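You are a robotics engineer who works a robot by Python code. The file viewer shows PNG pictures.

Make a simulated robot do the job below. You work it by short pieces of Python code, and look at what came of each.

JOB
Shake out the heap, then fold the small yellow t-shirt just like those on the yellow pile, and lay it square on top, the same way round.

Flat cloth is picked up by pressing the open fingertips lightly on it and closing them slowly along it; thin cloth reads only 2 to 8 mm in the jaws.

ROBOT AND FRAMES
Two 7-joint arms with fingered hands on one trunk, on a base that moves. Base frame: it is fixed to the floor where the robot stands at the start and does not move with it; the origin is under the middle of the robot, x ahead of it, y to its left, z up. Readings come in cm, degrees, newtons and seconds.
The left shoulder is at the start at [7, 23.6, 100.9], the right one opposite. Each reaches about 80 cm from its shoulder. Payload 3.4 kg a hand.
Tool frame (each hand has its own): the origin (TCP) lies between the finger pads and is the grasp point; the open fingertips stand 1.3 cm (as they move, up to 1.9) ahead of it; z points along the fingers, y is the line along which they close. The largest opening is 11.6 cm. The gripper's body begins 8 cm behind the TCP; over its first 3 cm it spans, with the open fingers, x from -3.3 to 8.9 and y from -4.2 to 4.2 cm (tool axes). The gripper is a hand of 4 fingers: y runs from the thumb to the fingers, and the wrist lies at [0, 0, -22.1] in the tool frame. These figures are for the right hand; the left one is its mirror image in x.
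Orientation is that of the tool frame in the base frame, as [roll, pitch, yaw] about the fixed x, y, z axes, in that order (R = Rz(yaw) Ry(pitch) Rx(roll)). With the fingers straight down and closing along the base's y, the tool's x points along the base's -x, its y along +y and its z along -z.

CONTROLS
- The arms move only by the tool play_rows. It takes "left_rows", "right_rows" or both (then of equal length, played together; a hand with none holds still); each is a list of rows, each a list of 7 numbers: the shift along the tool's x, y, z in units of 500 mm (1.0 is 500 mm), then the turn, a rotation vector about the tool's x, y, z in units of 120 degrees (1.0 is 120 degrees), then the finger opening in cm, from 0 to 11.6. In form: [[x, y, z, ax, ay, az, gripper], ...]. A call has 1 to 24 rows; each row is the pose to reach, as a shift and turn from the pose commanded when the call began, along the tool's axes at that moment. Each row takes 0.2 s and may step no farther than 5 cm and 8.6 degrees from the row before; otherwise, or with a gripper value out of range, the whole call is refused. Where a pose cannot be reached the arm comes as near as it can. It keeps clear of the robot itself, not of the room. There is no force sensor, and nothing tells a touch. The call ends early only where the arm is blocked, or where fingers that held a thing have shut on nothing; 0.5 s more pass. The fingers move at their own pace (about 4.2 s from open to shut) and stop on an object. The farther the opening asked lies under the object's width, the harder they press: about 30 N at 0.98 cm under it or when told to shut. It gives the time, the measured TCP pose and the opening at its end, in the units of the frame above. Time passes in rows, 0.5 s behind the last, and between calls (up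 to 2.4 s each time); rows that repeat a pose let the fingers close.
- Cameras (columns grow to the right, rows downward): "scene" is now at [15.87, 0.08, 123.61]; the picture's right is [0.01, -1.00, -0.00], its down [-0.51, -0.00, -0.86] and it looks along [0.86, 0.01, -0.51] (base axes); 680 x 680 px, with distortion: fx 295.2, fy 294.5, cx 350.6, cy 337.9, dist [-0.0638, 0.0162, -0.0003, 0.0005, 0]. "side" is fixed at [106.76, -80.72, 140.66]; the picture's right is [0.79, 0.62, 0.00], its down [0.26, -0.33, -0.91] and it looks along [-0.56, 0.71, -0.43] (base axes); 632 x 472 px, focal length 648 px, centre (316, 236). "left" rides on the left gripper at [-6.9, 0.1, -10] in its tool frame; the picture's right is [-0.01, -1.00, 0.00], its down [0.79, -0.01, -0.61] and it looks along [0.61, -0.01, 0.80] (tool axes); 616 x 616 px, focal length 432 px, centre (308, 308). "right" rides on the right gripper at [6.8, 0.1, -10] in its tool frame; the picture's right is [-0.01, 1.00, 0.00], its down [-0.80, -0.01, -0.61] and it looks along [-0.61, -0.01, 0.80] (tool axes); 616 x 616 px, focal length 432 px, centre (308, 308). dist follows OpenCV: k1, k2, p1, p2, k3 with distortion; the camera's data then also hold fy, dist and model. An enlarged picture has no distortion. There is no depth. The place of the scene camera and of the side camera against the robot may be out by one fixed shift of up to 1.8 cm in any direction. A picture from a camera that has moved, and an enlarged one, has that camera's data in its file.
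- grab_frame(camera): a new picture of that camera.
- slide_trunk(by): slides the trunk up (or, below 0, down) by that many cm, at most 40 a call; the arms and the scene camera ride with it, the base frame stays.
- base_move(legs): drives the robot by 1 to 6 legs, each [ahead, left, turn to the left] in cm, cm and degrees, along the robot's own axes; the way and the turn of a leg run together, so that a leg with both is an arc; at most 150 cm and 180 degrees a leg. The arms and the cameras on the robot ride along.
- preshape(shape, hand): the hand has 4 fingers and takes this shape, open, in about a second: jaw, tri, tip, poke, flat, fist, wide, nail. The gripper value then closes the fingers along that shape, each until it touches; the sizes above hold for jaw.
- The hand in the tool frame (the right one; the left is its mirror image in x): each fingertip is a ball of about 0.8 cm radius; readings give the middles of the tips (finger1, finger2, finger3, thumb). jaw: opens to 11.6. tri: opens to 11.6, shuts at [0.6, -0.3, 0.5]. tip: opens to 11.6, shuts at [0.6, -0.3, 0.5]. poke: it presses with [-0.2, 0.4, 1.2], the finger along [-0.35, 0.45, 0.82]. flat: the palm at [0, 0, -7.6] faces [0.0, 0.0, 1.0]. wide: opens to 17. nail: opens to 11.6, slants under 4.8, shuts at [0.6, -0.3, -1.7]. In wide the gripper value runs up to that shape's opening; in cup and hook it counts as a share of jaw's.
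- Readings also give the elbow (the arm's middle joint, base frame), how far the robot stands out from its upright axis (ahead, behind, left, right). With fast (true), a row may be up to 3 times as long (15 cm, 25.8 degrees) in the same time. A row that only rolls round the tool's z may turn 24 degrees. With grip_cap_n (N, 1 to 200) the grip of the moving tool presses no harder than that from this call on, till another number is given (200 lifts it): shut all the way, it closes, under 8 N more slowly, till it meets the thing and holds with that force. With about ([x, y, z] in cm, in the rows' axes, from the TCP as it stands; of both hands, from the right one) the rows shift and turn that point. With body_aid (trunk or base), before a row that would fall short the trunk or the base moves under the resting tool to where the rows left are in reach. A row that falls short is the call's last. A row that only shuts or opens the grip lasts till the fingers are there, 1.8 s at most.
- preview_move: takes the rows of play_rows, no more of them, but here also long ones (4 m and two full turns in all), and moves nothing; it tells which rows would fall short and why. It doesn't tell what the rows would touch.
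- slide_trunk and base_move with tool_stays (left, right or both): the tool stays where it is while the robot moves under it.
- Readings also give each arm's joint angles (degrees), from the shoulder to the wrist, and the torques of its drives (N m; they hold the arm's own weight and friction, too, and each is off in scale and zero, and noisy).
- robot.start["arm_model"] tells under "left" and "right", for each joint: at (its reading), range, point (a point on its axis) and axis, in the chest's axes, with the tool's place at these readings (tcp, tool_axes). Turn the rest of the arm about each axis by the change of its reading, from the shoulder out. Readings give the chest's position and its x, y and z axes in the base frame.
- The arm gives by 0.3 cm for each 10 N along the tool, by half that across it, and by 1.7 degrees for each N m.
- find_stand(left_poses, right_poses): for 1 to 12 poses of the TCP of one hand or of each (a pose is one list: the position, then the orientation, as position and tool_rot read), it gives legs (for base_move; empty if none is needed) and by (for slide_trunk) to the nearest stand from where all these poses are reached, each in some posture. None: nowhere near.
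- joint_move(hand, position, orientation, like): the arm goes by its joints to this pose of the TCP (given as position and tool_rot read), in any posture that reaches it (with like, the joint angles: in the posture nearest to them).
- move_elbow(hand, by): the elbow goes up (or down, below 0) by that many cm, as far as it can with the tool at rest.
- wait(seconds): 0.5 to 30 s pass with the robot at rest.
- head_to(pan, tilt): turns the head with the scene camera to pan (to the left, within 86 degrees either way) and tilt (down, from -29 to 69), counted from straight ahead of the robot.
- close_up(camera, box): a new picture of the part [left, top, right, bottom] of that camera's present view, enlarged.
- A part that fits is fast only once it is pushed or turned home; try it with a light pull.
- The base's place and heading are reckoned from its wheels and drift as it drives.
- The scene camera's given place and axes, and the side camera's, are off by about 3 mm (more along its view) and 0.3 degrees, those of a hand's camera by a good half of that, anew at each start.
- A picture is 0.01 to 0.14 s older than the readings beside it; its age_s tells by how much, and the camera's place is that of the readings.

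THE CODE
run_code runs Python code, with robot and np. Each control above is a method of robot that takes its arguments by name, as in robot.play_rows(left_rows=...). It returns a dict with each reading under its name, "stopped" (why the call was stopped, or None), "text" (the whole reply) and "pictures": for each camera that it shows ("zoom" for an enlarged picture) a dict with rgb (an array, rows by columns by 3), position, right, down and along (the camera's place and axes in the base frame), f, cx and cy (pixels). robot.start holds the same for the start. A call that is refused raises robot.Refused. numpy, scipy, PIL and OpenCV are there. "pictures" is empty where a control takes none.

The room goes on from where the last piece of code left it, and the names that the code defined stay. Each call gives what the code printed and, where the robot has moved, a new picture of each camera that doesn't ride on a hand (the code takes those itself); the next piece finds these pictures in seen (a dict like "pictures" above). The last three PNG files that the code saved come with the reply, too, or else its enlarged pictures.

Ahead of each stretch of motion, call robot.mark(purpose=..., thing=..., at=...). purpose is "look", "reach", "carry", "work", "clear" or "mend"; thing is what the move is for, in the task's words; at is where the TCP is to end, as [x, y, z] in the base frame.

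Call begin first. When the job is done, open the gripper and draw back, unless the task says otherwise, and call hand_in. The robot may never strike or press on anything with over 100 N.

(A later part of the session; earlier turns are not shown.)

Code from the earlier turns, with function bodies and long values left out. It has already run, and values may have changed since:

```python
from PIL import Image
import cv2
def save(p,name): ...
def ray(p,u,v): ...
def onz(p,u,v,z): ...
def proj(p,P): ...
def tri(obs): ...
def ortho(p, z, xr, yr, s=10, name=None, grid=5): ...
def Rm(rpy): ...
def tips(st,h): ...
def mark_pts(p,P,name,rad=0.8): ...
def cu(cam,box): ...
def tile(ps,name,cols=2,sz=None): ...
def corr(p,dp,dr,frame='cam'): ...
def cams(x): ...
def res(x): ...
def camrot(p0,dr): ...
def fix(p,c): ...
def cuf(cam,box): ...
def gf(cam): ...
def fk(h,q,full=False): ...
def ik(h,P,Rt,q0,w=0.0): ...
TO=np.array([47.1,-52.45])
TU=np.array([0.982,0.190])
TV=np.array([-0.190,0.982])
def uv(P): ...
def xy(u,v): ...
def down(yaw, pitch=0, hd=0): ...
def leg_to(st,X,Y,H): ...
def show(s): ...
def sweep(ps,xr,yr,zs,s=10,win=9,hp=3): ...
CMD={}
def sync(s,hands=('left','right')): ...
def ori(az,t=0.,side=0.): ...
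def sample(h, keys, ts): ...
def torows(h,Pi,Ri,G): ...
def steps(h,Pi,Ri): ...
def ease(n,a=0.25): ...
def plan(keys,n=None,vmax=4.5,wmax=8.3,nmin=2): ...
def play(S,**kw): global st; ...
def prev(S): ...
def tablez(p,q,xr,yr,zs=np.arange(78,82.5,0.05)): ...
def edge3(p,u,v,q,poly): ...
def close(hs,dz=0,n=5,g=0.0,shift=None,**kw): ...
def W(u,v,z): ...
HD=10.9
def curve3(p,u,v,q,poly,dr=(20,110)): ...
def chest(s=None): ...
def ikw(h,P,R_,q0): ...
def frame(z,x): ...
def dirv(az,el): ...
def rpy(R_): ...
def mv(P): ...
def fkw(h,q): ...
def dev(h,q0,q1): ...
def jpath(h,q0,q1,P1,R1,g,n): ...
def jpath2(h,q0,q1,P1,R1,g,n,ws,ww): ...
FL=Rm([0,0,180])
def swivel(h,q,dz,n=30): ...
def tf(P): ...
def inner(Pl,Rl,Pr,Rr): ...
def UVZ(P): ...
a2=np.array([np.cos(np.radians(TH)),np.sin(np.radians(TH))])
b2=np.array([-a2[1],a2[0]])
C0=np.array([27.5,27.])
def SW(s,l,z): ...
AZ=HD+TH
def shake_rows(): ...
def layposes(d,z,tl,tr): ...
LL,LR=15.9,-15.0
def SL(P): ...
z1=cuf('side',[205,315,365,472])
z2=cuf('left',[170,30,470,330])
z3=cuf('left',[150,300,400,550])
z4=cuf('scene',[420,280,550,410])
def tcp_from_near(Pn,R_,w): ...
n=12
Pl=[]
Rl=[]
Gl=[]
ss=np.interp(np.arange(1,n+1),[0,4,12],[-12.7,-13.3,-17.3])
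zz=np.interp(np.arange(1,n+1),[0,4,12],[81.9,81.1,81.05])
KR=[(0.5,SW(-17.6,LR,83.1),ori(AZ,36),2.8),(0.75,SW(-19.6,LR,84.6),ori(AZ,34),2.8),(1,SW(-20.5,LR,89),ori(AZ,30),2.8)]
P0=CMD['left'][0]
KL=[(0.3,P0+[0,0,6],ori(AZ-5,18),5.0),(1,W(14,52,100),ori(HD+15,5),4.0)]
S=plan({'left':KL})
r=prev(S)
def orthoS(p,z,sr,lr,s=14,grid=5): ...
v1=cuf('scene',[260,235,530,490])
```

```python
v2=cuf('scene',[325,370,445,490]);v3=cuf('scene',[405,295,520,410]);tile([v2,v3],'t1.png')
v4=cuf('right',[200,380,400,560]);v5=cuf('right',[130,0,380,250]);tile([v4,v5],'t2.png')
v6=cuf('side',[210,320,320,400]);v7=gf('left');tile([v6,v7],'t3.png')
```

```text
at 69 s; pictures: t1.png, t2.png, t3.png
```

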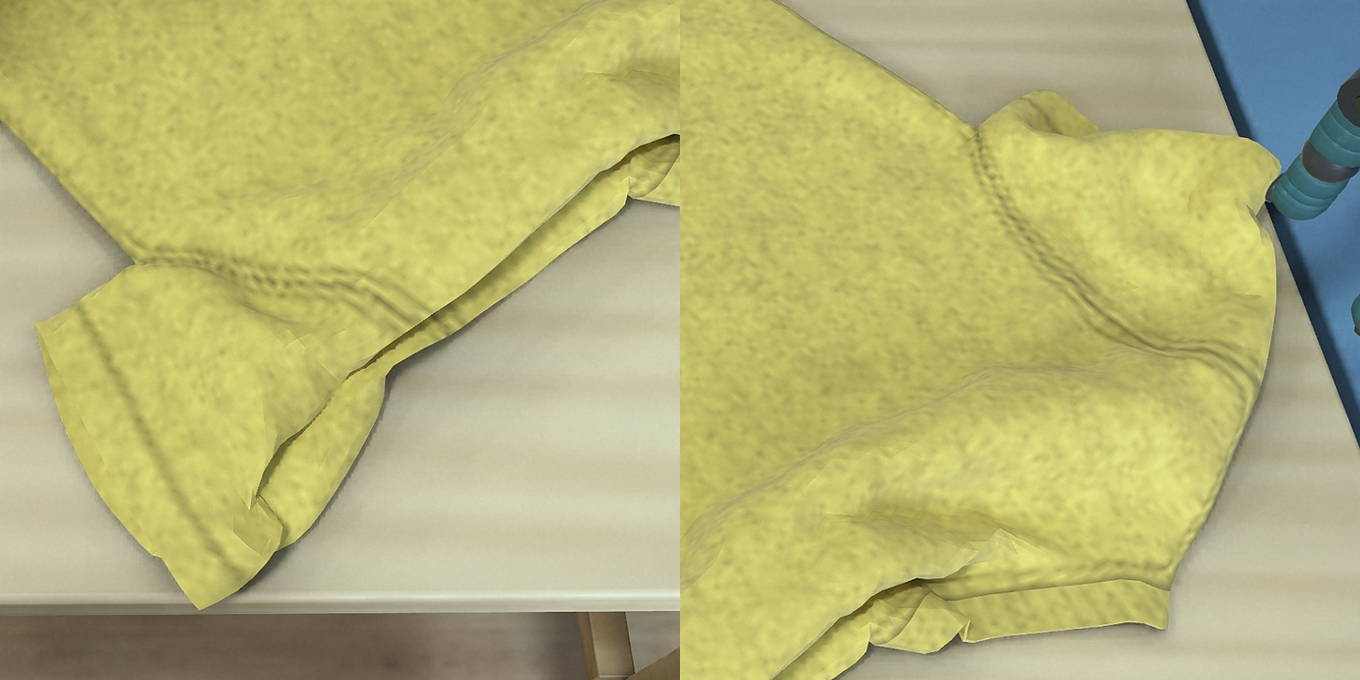

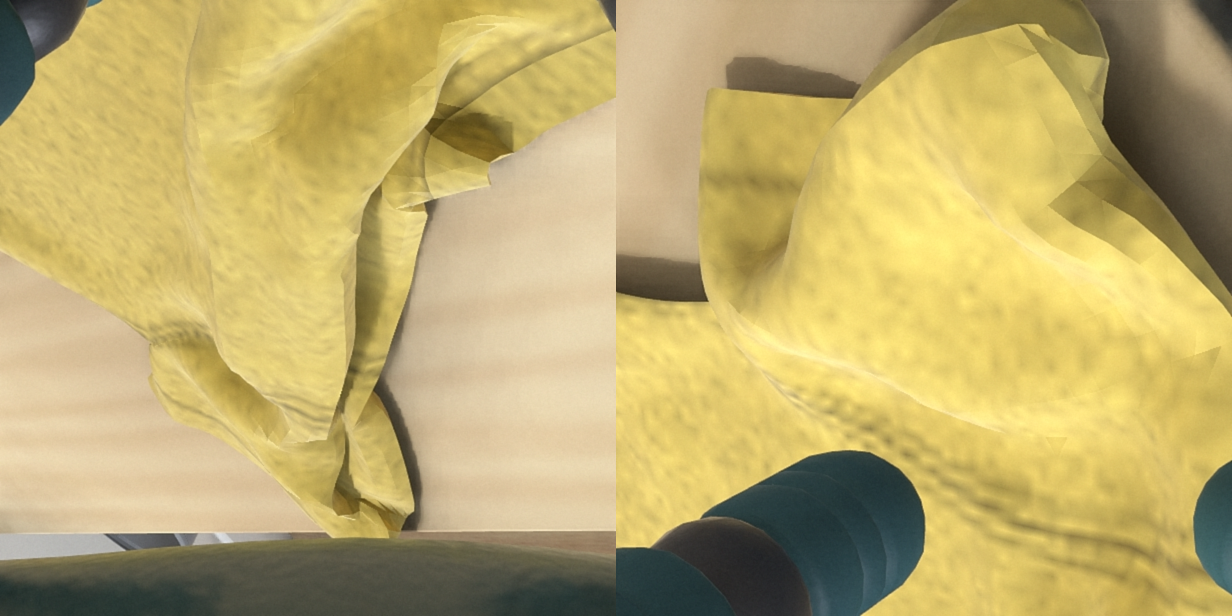

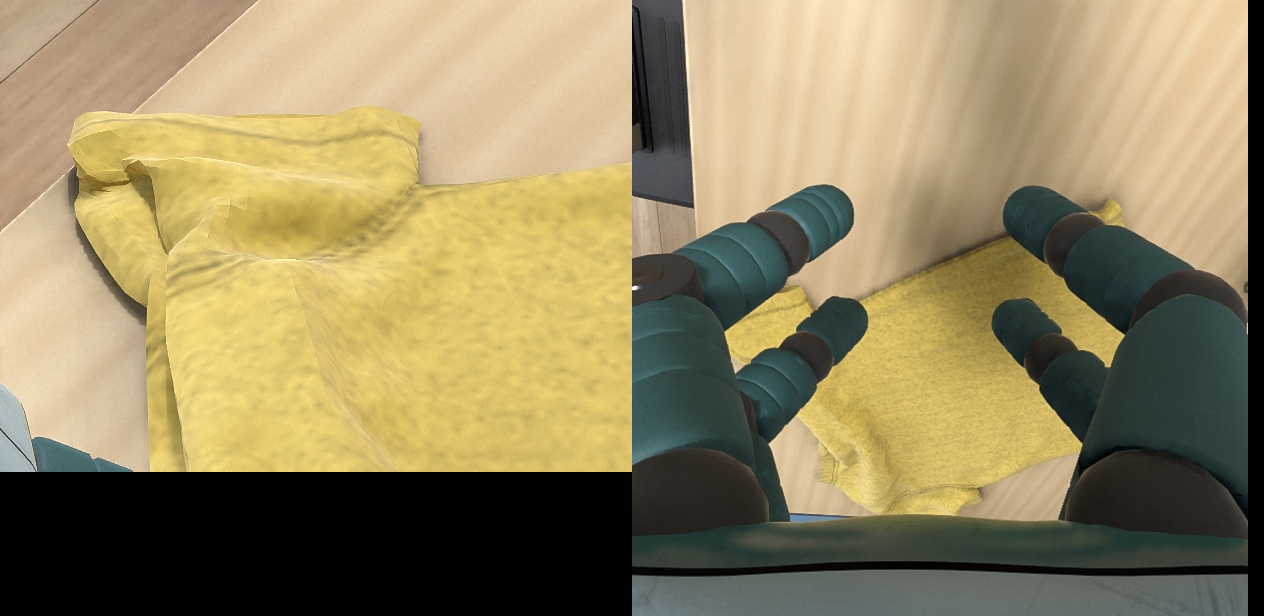

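```python
RC=ori(AZ-33,15);PCp=SW(-20.5,1.6,87.5)
P0=CMD['right'][0]
S=plan({'right':[(0.5,(P0+PCp)/2+[0,0,2],ori(AZ-16,22),2.0),(1,PCp,RC,2.0)]},vmax=3.5);r=prev(S)
robot.mark(purpose='mend',thing='tucked-under collar of the yellow t-shirt',at=[float(v) for v in SW(-18.8,0.8,81.5)])
st=play(S);r8=gf('right');save(r8,'r.png')
```

```text
7 right hand would fall short: row 4, 5, 6, 7 (row 4: joint 4 at its end (1 is at the shoulder); short by 0.8 cm and 1.0 degrees; the last pose is in reach with the trunk moved by 10.0 cm; with body_aid the robot looks for a place from which the rows are in reach)
right fingertips at the last pose, as now bent (base frame): [[54.1, -38.5, 86.5], [52.9, -35.0, 86.4], [56.9, -33.5, 87.6], [58.2, -37.1, 87.6]]
right n 7 pos [61.39, -40.53, 90.09] err [ 6.05 -4.42  2.59] rot err 16.3 w 2.05 q [46.0, 85.8, -50.8, 143.9, -107.1, 71.5, 34.8]
at 71 s; pictures: scene, side, r.png
```

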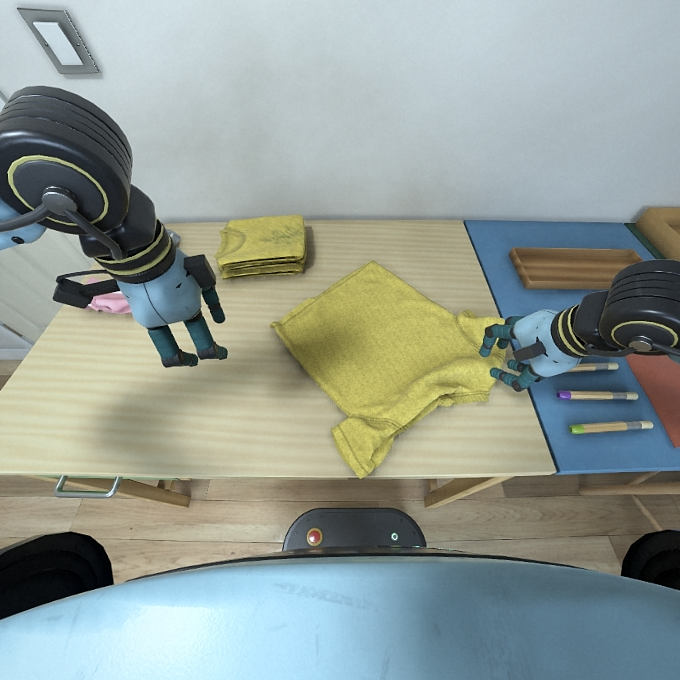

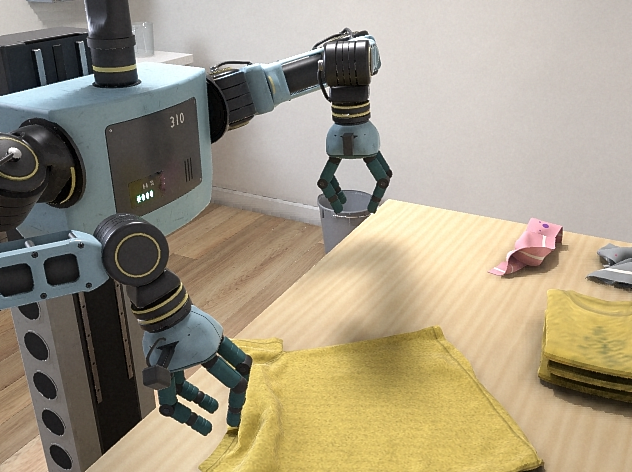

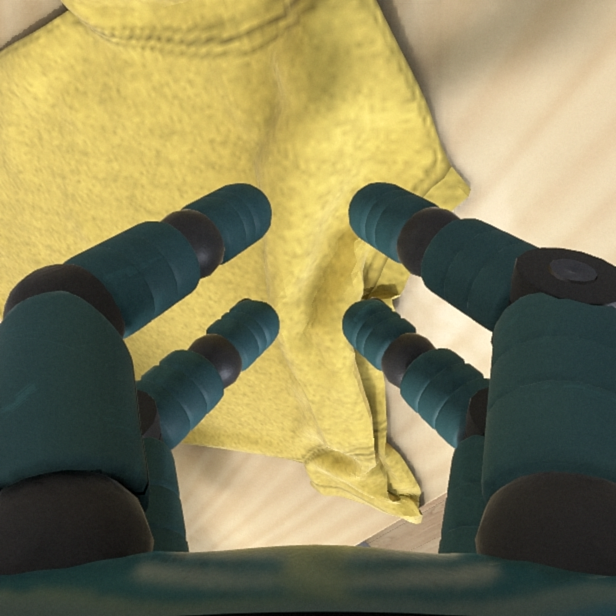

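```python
def go(S,**kw):
    r=prev(S)
    if not r['text'].startswith('every'): raise RuntimeError('not in reach')
    s=play(S,**kw)
    for h in S:
        if np.linalg.norm(np.array(s[h+'_position'])-CMD[h][0])>1.5: print('RESYNC',h);sync(s,[h])
    return s
robot.mark(purpose='mend',thing='tucked-under collar of the yellow t-shirt',at=[float(v) for v in SW(-18.8,0.8,81.5)])
st=robot.slide_trunk(by=11);sync(st);show(st)
S=plan({'right':[(1,PCp,RC,2.0)]},vmax=3.5);st=go(S)
r8=gf('right');save(r8,'r.png')
```

```text
stopped None | clock 73.2 | left_position [50.83, 1.4, 110.92] | left_tool_rot [-175.2, -0.1, -64.0] | left_width 3.89 | left_joint angles [109.4, 64.0, -90.0, 134.1, -76.6, 96.1, 85.9] | right_position [61.4, -40.55, 101.02] | right_tool_rot [-158.8, 0.5, -55.0] | right_width 2.05 | right_joint angles [52.4, 86.1, -57.3, 143.9, -106.9, 71.0, 34.9] | robot x, y, heading [19.83, -24.82, 10.5] | chest position [20.29, -24.56, 123.86] | 
6 right hand would fall short: row 2, 3, 4 (row 2: joint 4 at its end (1 is at the shoulder); short by 3.2 cm and 3.0 degrees; another posture of the arm reaches the last pose; with body_aid the robot looks for a place from which the rows are in reach)
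right fingertips at the last pose, as now bent (base frame): [[54.5, -38.4, 86.6], [53.2, -34.8, 86.7], [56.5, -33.7, 87.6], [57.8, -37.3, 87.7]]
Traceback (most recent call last):
  File "code68", line 11, in <module>
    S=plan({'right':[(1,PCp,RC,2.0)]},vmax=3.5);st=go(S)
                                                   ~~^^^
  File "code68", line 4, in go
    if not r['text'].startswith('every'): raise RuntimeError('not in reach')
                                          ^^^^^^^^^^^^^^^^^^^^^^^^^^^^^^^^^^
RuntimeError: not in reach
at 73 s; pictures: scene, side
```

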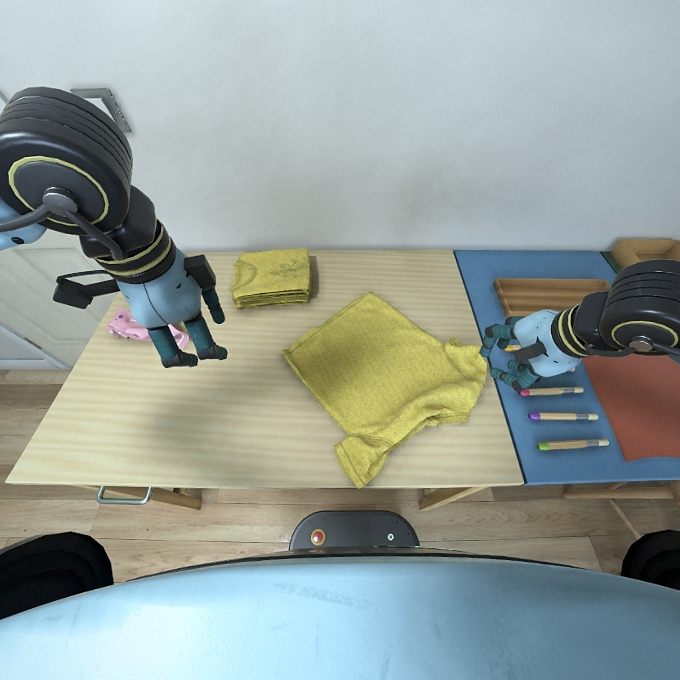

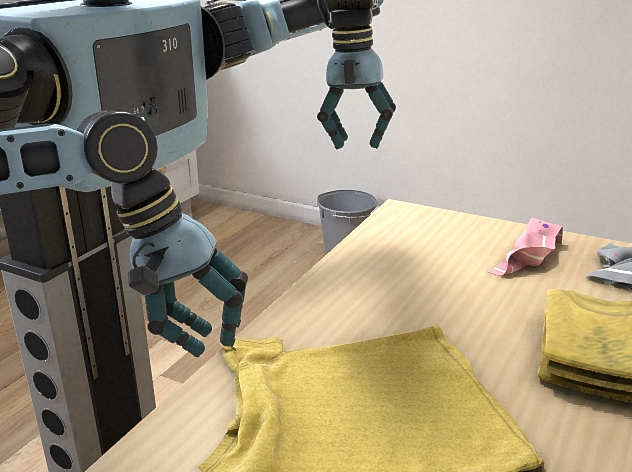

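```python
RC=ori(AZ-33,8);PCp=SW(-20.0,1.4,87.0);P0=CMD['right'][0]
S=plan({'right':[(0.5,np.array([*(0.75*P0+0.25*PCp)[:2],91.5]),ori(AZ-25,13),2.0),(1,PCp,RC,2.0)]},vmax=3.5);st=go(S)
r8=gf('right');save(r8,'r.png')
r9=cuf('right',[200,60,480,340]);save(r9,'z.png')
```

```text
8 every row is in reach
right fingertips at the last pose, as now bent (base frame): [[54.9, -38.2, 86.3], [53.6, -34.6, 86.4], [57.0, -33.4, 86.8], [58.2, -37.0, 86.9]]
right n 8 pos [55.86, -35.82, 87.08] err [0.06 0.01 0.08] rot err 0.3 w 2.05 q [38.8, 60.3, -71.5, 134.7, -133.3, 83.7, 62.4]
at 75 s; pictures: scene, side, r.png, z.png
```

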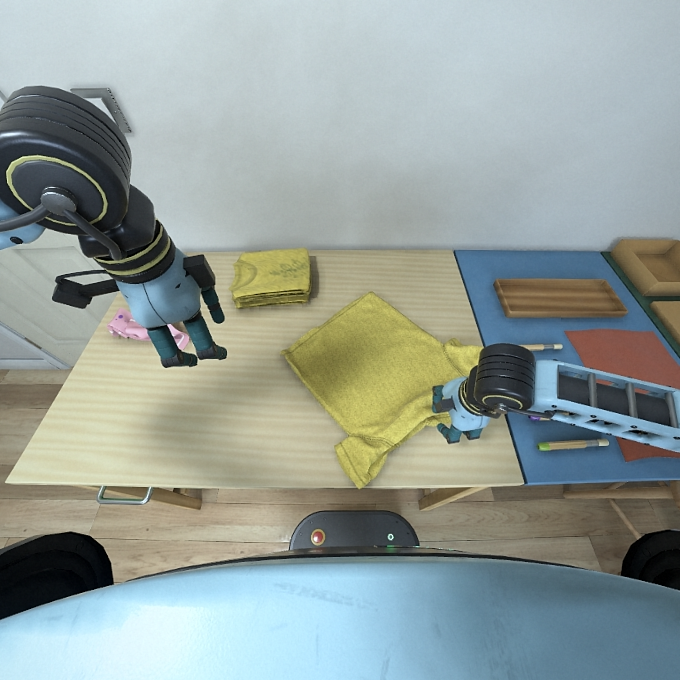

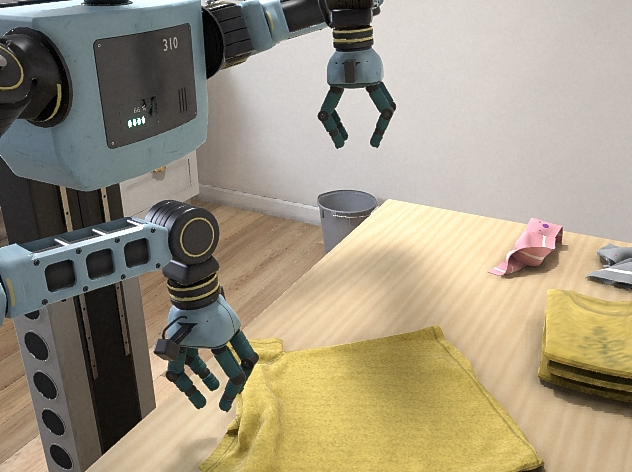

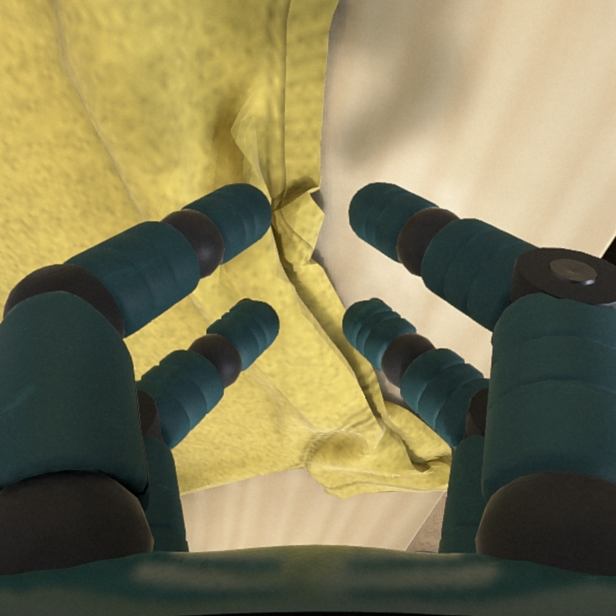

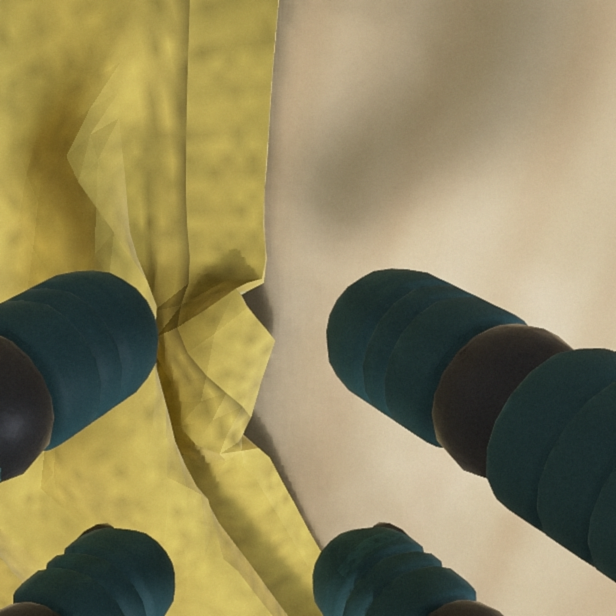

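```python
Pt=np.array(st['right_position']);Rt=Rm(st['right_tool_rot'])
for nm,ob in [('band corner',[(r9,263,282),(v3,288,643)]),('bump top',[(r9,243,294),(v3,279,630)]),('bump tip',[(r9,273,342),(v3,265,652)]),('notch',[(r9,222,452),(v3,190,641)]),('ridge peak',[(r9,68,155),(v3,322,530)])]:
    X,e=tri(ob);print(nm,SL(X),e,tf(X))
print([ (SL(onz(r9,u,v,80.4)),tf(onz(r9,u,v,80.4))) for u,v in [(277,10),(267,170),(263,282),(252,440),(310,540)]])
```

```text
band corner [-19.6   0.8  80.4] [0.03, 0.03] [0.29 0.35 6.65]
bump top [-19.2   0.7  80.6] [0.01, 0.01] [ 0.1  -0.04  6.54]
bump tip [-19.3   1.8  80.8] [0.06, 0.06] [-0.69  0.56  6.23]
notch [-17.4   3.2  81.1] [0.22, 0.22] [-2.95 -0.27  6.12]
ridge peak [-18.1  -2.9  81. ] [0.01, 0.01] [ 2.53 -2.95  6.6 ]
[(array([-22.1,  -2.8,  80.4]), array([4.61, 0.51, 6.69])), (array([-20.7,  -0.8,  80.4]), array([2.22, 0.37, 6.7 ])), (array([-19.5,   0.8,  80.4]), array([0.25, 0.32, 6.7 ])), (array([-17.6,   3.5,  80.4]), array([-3.09,  0.12,  6.73])), (array([-17.3,   6.2,  80.4]), array([-5.51,  1.38,  6.54]))]
at 75 s; pictures: none, as the robot has not moved
```

```python
Ec=Pt+Rt@np.array([0.9,-0.3,6.7]);RC=ori(AZ-34,0);PC=np.array([Ec[0],Ec[1],81.2])
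S=plan({'right':[(0.6,PC+[0,0,2],RC,1.9),(1,PC,RC,1.9)]},vmax=1.8);st=go(S);print([SL(t) for t in tips(st,'right')],st['right_joint torques'])
ra=gf('right')
st=close(['right'],dz=-0.3,n=4);print([SL(t) for t in tips(st,'right')],st['right_fingertips'])
rb=gf('right');tile([ra,rb],'t1.png')
```

```text
6 every row is in reach
right fingertips at the last pose, as now bent (base frame): [[56.3, -38.6, 80.8], [55.1, -35.0, 80.9], [58.5, -33.9, 80.8], [59.7, -37.5, 80.9]]
right n 6 pos [57.47, -36.16, 81.53] err [0.11 0.09 0.33] rot err 0.3 w 2.05 q [38.0, 53.6, -72.8, 118.9, -128.5, 81.4, 55.5]
[array([-21.8,  -0.7,  81. ]), array([-19.6,   2.4,  81.1]), array([-16.8,   0.4,  81.1]), array([-18.8,  -2.8,  81.2])] [4.66, 3.06, 2.56, 1.85, 0.21, -0.08, -0.12]
right n 5 pos [57.44, -36.17, 81.25] err [0.08 0.08 0.35] rot err 0.3 w 1.39 q [37.7, 53.6, -72.9, 118.5, -128.8, 80.9, 55.3]
[array([-20.8,  -1.4,  81.2]), array([-18.8,   2. ,  81. ]), array([-17.5,   1. ,  81.2]), array([-19.7,  -2.2,  81.1])] [[1.9, 0.5, 0.06], [-1.96, 0.8, 0.21], [-1.91, -0.83, 0.06], [1.92, -0.81, 0.11]]
at 78 s; pictures: scene, side, t1.png
```

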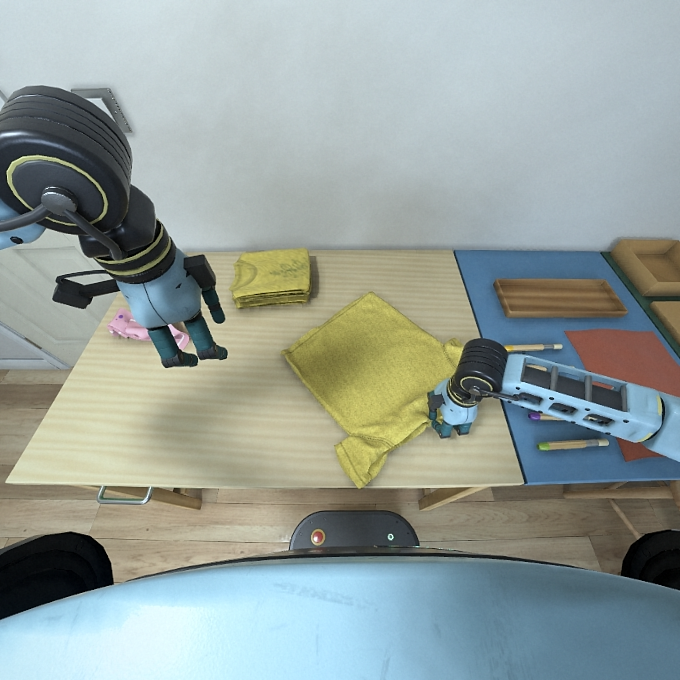

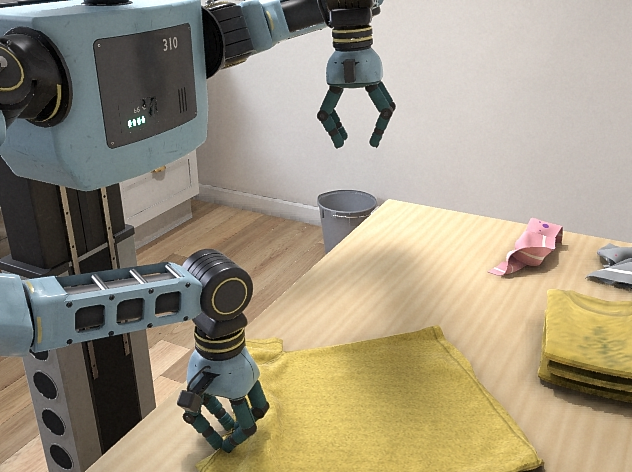

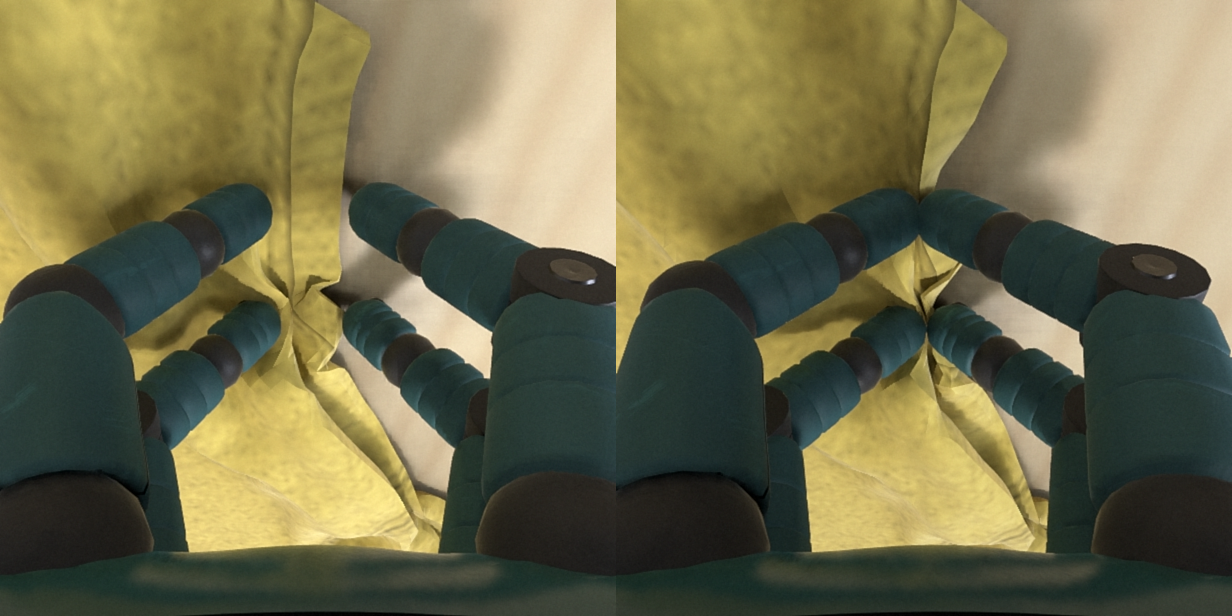

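```python
P0=CMD['right'][0];print(SL(P0))
S=plan({'right':[(0.35,SW(-19.8,-0.1,84),ori(AZ-25,3),0),(1,SW(-21.3,0.3,87.5),ori(AZ+3,10),0)]},vmax=1.5,wmax=6);st=go(S)
save(gf('right'),'r.png');z1=cuf('side',[170,310,330,472]);z2=cuf('scene',[320,350,500,510]);tile([z1,z2],'t1.png')
```

```text
[-19.4  -0.1  80.9]
10 every row is in reach
right fingertips at the last pose, as now bent (base frame): [[57.2, -39.0, 87.4], [54.0, -37.1, 87.2], [54.8, -35.8, 87.6], [58.0, -37.8, 87.6]]
right n 10 pos [55.97, -37.48, 87.54] err [0.07 0.05 0.04] rot err 0.2 w 1.39 q [40.7, 69.5, -72.2, 135.8, -125.9, 72.5, 21.7]
at 81 s; pictures: scene, side, r.png, t1.png
```

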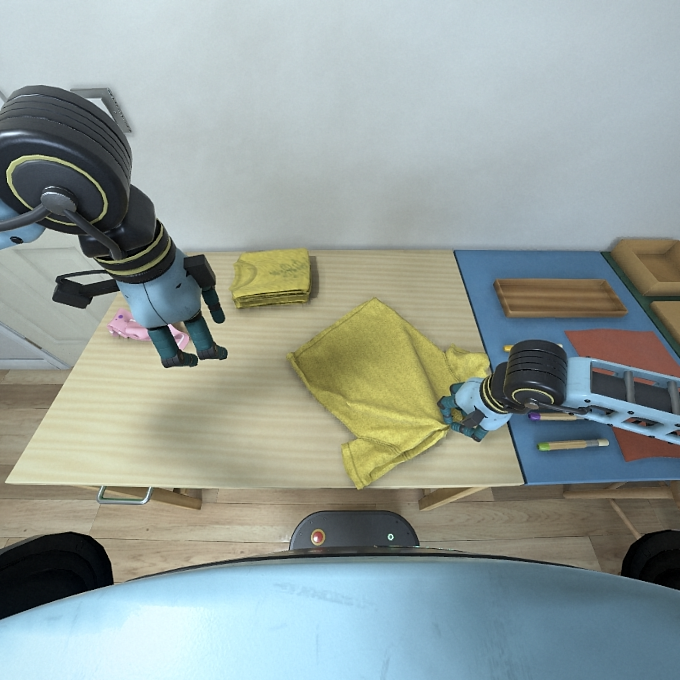

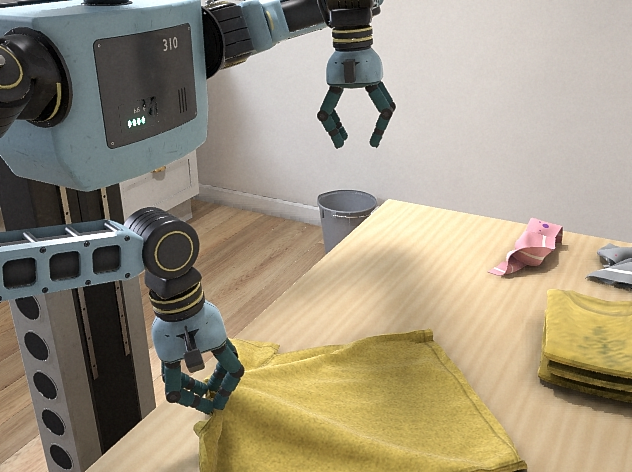

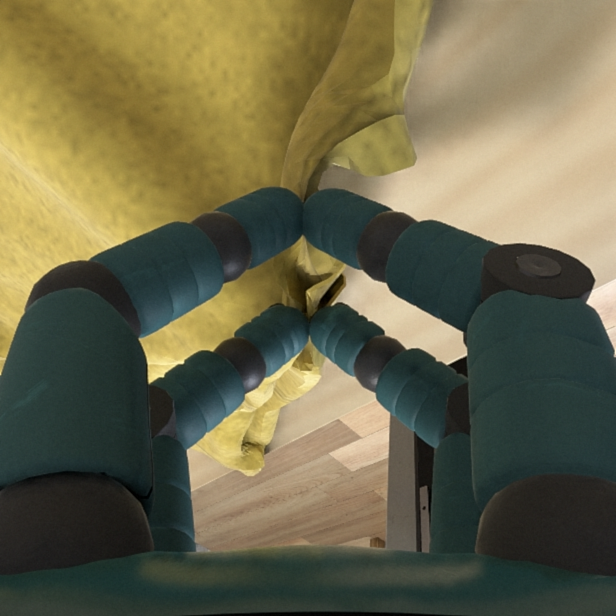

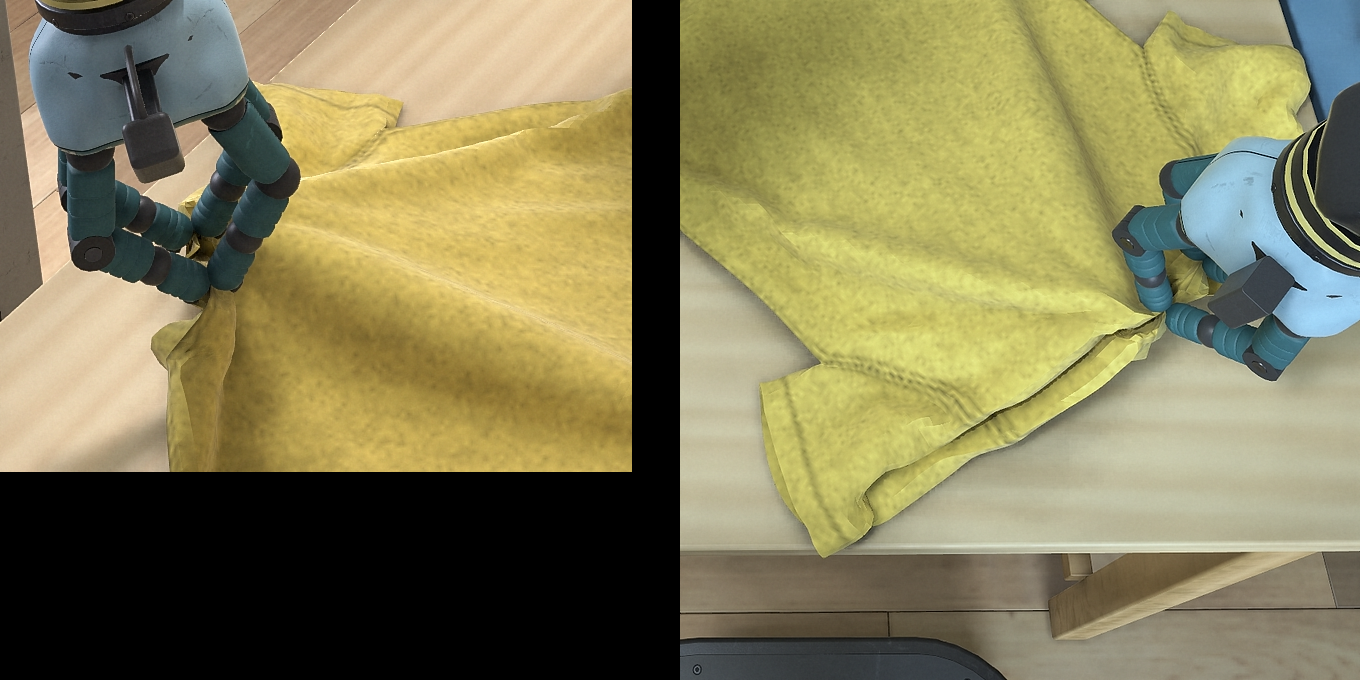

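```python
z1=cuf('scene',[345,395,459,505]);z2=cuf('right',[190,340,350,490]);tile([z1,z2],'t1.png')
z3=cuf('right',[260,230,380,350]);z4=gf('left');tile([z3,z4],'t2.png')
```

```text
at 81 s; pictures: t1.png, t2.png
```

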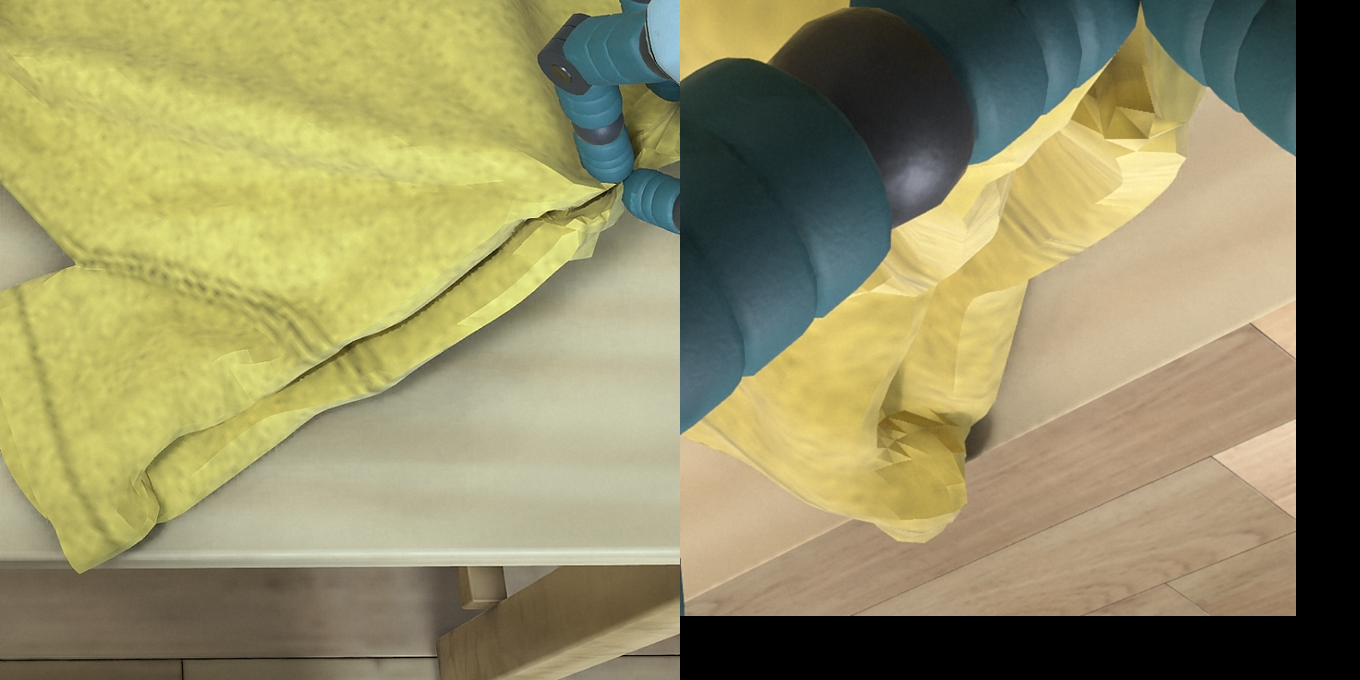

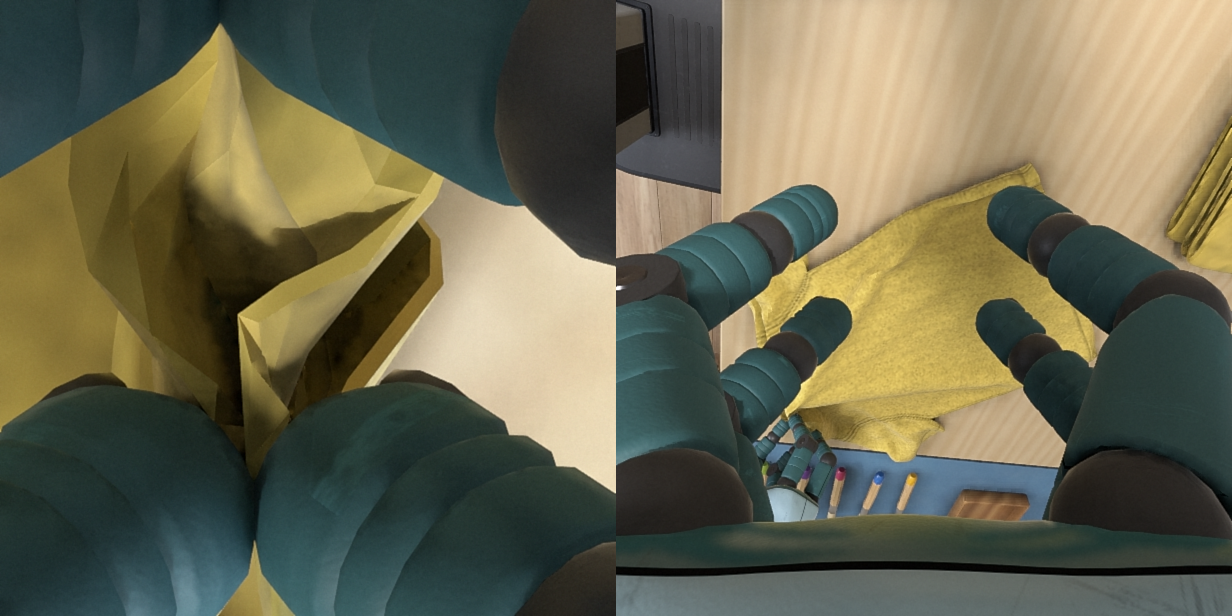

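```python
Ra=ori(AZ+3,10)
S=plan({'right':[(1,SW(-22.2,1.2,82.2),Ra,0)]},n=5)
S2=[(SW(-22.2,1.2,82.2),Ra,3.0)]*1
Pj,Rj,Gj=S['right']
ext=[(SW(-22.2,1.2,82.2),Ra,3.0),(SW(-22.3,1.2,82.5),Ra,3.0),(SW(-22.6,1.6,84.0),Ra,3.0),(SW(-23,3,86.3),ori(AZ+3,8),3.0),(SW(-23,5,87.8),ori(AZ+3,6),2.4),(SW(-23,6,88),ori(AZ+3,5),2.4)]
S={'right':(np.vstack([Pj,[e_[0] for e_ in ext]]),np.concatenate([Rj,[e_[1] for e_ in ext]]),np.append(Gj,[e_[2] for e_ in ext]))}
robot.mark(purpose='mend',thing='pleated shoulder of the yellow t-shirt',at=[float(v) for v in SW(-20,7,81.5)])
st=go(S)
save(gf('right'),'r.png');z1=cuf('scene',[325,385,455,505]);z2=cuf('side',[170,320,320,472]);tile([z1,z2],'t1.png')
```

```text
11 every row is in reach
right fingertips at the last pose, as now bent (base frame): [[51.7, -36.9, 87.9], [48.4, -34.9, 87.8], [49.3, -33.7, 87.9], [52.5, -35.7, 88.0]]
right n 11 pos [50.37, -35.42, 88.09] err [0.05 0.04 0.09] rot err 0.4 w 2.28 q [40.6, 62.9, -76.4, 142.2, -130.7, 83.6, 32.6]
at 84 s; pictures: scene, side, r.png, t1.png
```

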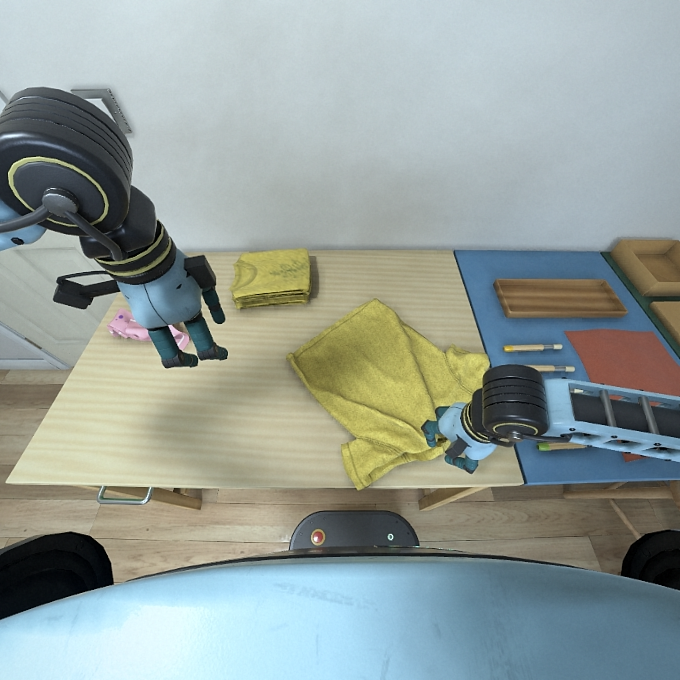

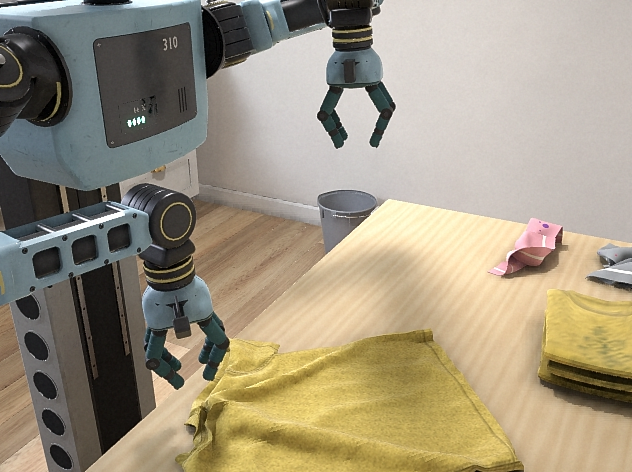

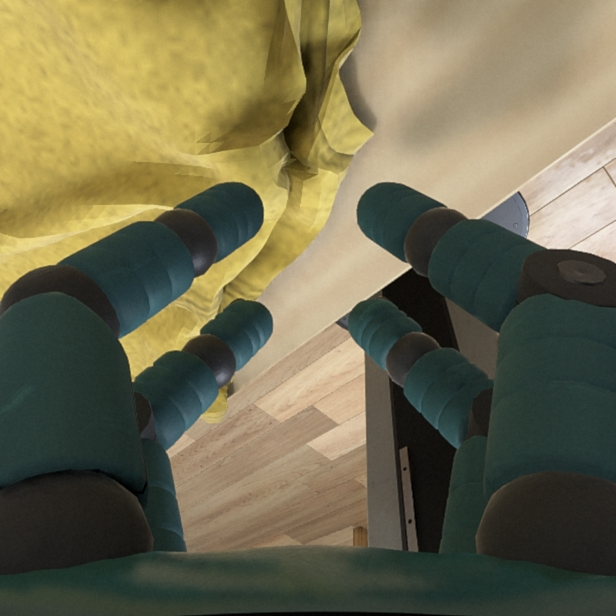

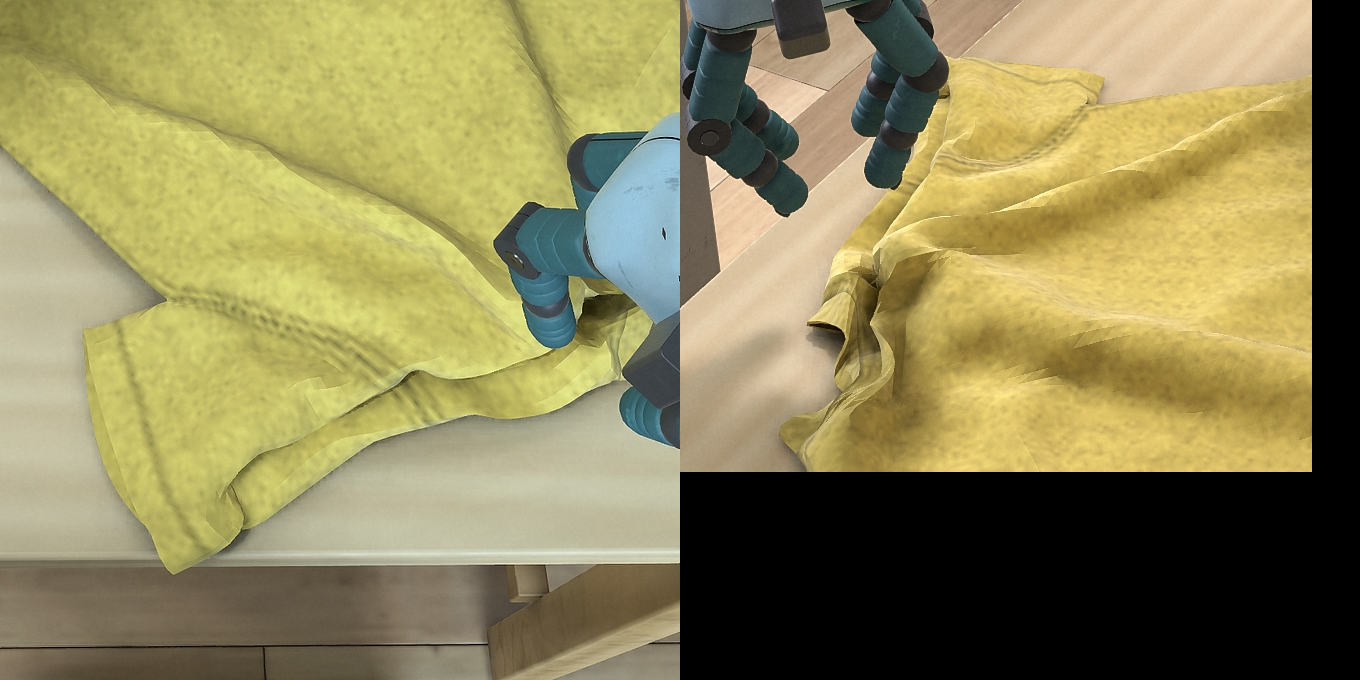

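```python
show(st)
v1=cuf('scene',[270,275,520,500]);Image.fromarray(orthoS(v1,80.6,[-30,26],[-30,30],16)).save('o1.png')
z3=cuf('right',[180,0,430,280]);z4=cuf('side',[170,380,260,472]);tile([z3,z4],'t2.png')
```

```text
stopped None | clock 84.4 | left_position [50.8, 1.35, 111.02] | left_tool_rot [-175.1, -0.1, -64.0] | left_width 3.89 | left_joint angles [109.4, 64.0, -89.9, 134.3, -76.5, 96.1, 86.1] | right_position [50.37, -35.42, 88.09] | right_tool_rot [-174.8, -0.1, -34.4] | right_width 2.28 | right_joint angles [40.6, 62.9, -76.4, 142.2, -130.7, 83.6, 32.6] | robot x, y, heading [19.83, -24.82, 10.5] | chest position [20.3, -24.53, 123.94] |
at 84 s; pictures: o1.png, t2.png
```

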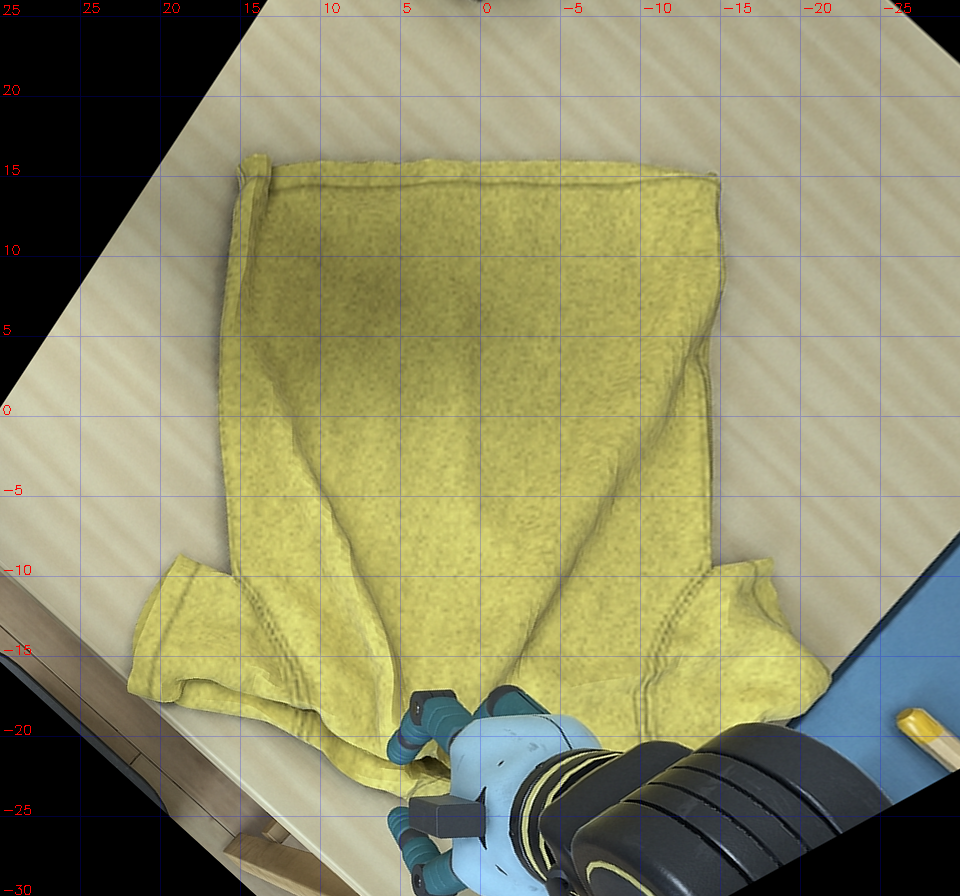

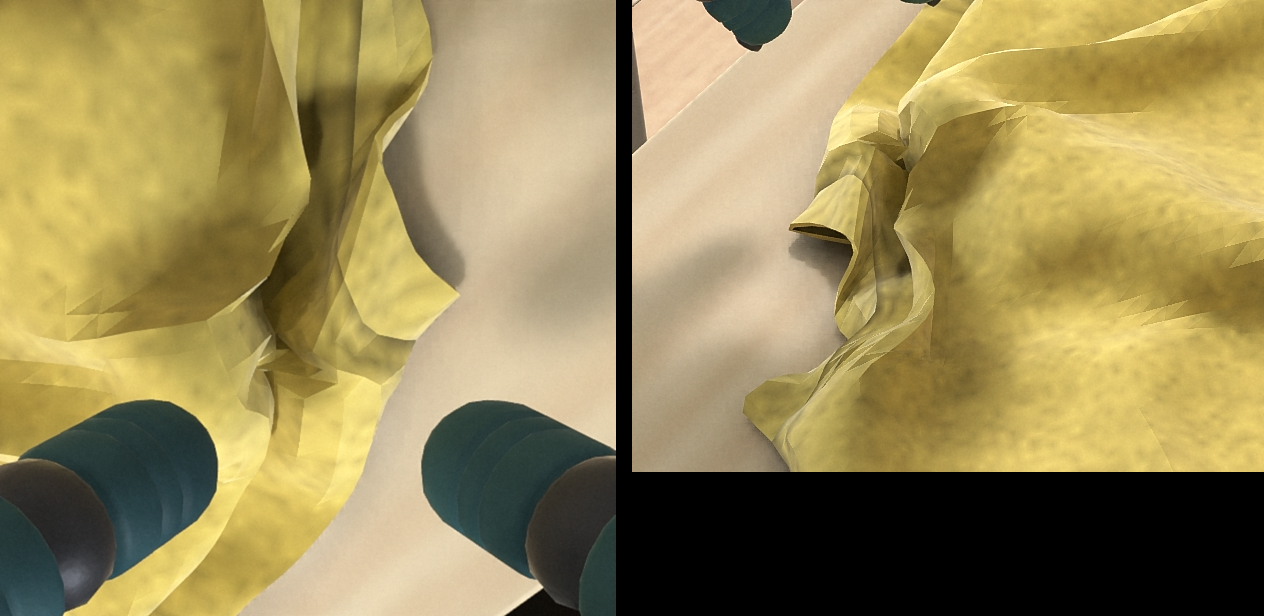

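```python
RLp=ori(AZ+20,0)@FL;PLp=SW(-20.0,12.0,87.5)
RRp=ori(AZ-15,5);PRp=SW(-22.3,-12,88)
P0=CMD['left'][0];R0c=CMD['left'][1]
Rhalf=ori(HD+15-67,2)
KL=[(0.5,W(11,38,96),Rhalf,2.0),(1,PLp,RLp,2.0)]
KR=[(0.6,PRp,RRp,2.4),(1,PRp,RRp,2.4)]
S=plan({'left':KL,'right':KR})
robot.mark(purpose='mend',thing='both shoulders of the yellow t-shirt',at=[float(v) for v in SW(-19.5,12,81.4)])
st=go(S)
la=gf('left');ra=gf('right');tile([la,ra],'t1.png')
```

```text
22 every row is in reach
left fingertips at the last pose, as now bent (base frame): [[50.0, -27.4, 87.1], [46.4, -26.2, 87.0], [44.7, -31.6, 87.0], [48.4, -32.7, 87.0]]
right fingertips at the last pose, as now bent (base frame): [[64.8, -48.4, 87.4], [62.5, -45.4, 87.4], [65.6, -43.0, 87.8], [67.9, -46.0, 87.8]]
left n 22 pos [47.37, -29.52, 87.52] err [ 0.03 -0.07  0.02] rot err 0.1 w 2.01 q [81.1, -5.5, -109.6, 102.2, -103.2, 73.9, -6.7]
right n 22 pos [65.15, -45.73, 88.08] err [0.03 0.01 0.08] rot err 0.2 w 2.31 q [45.1, 72.3, -66.3, 117.9, -112.4, 74.1, 18.3]
at 90 s; pictures: scene, side, t1.png
```

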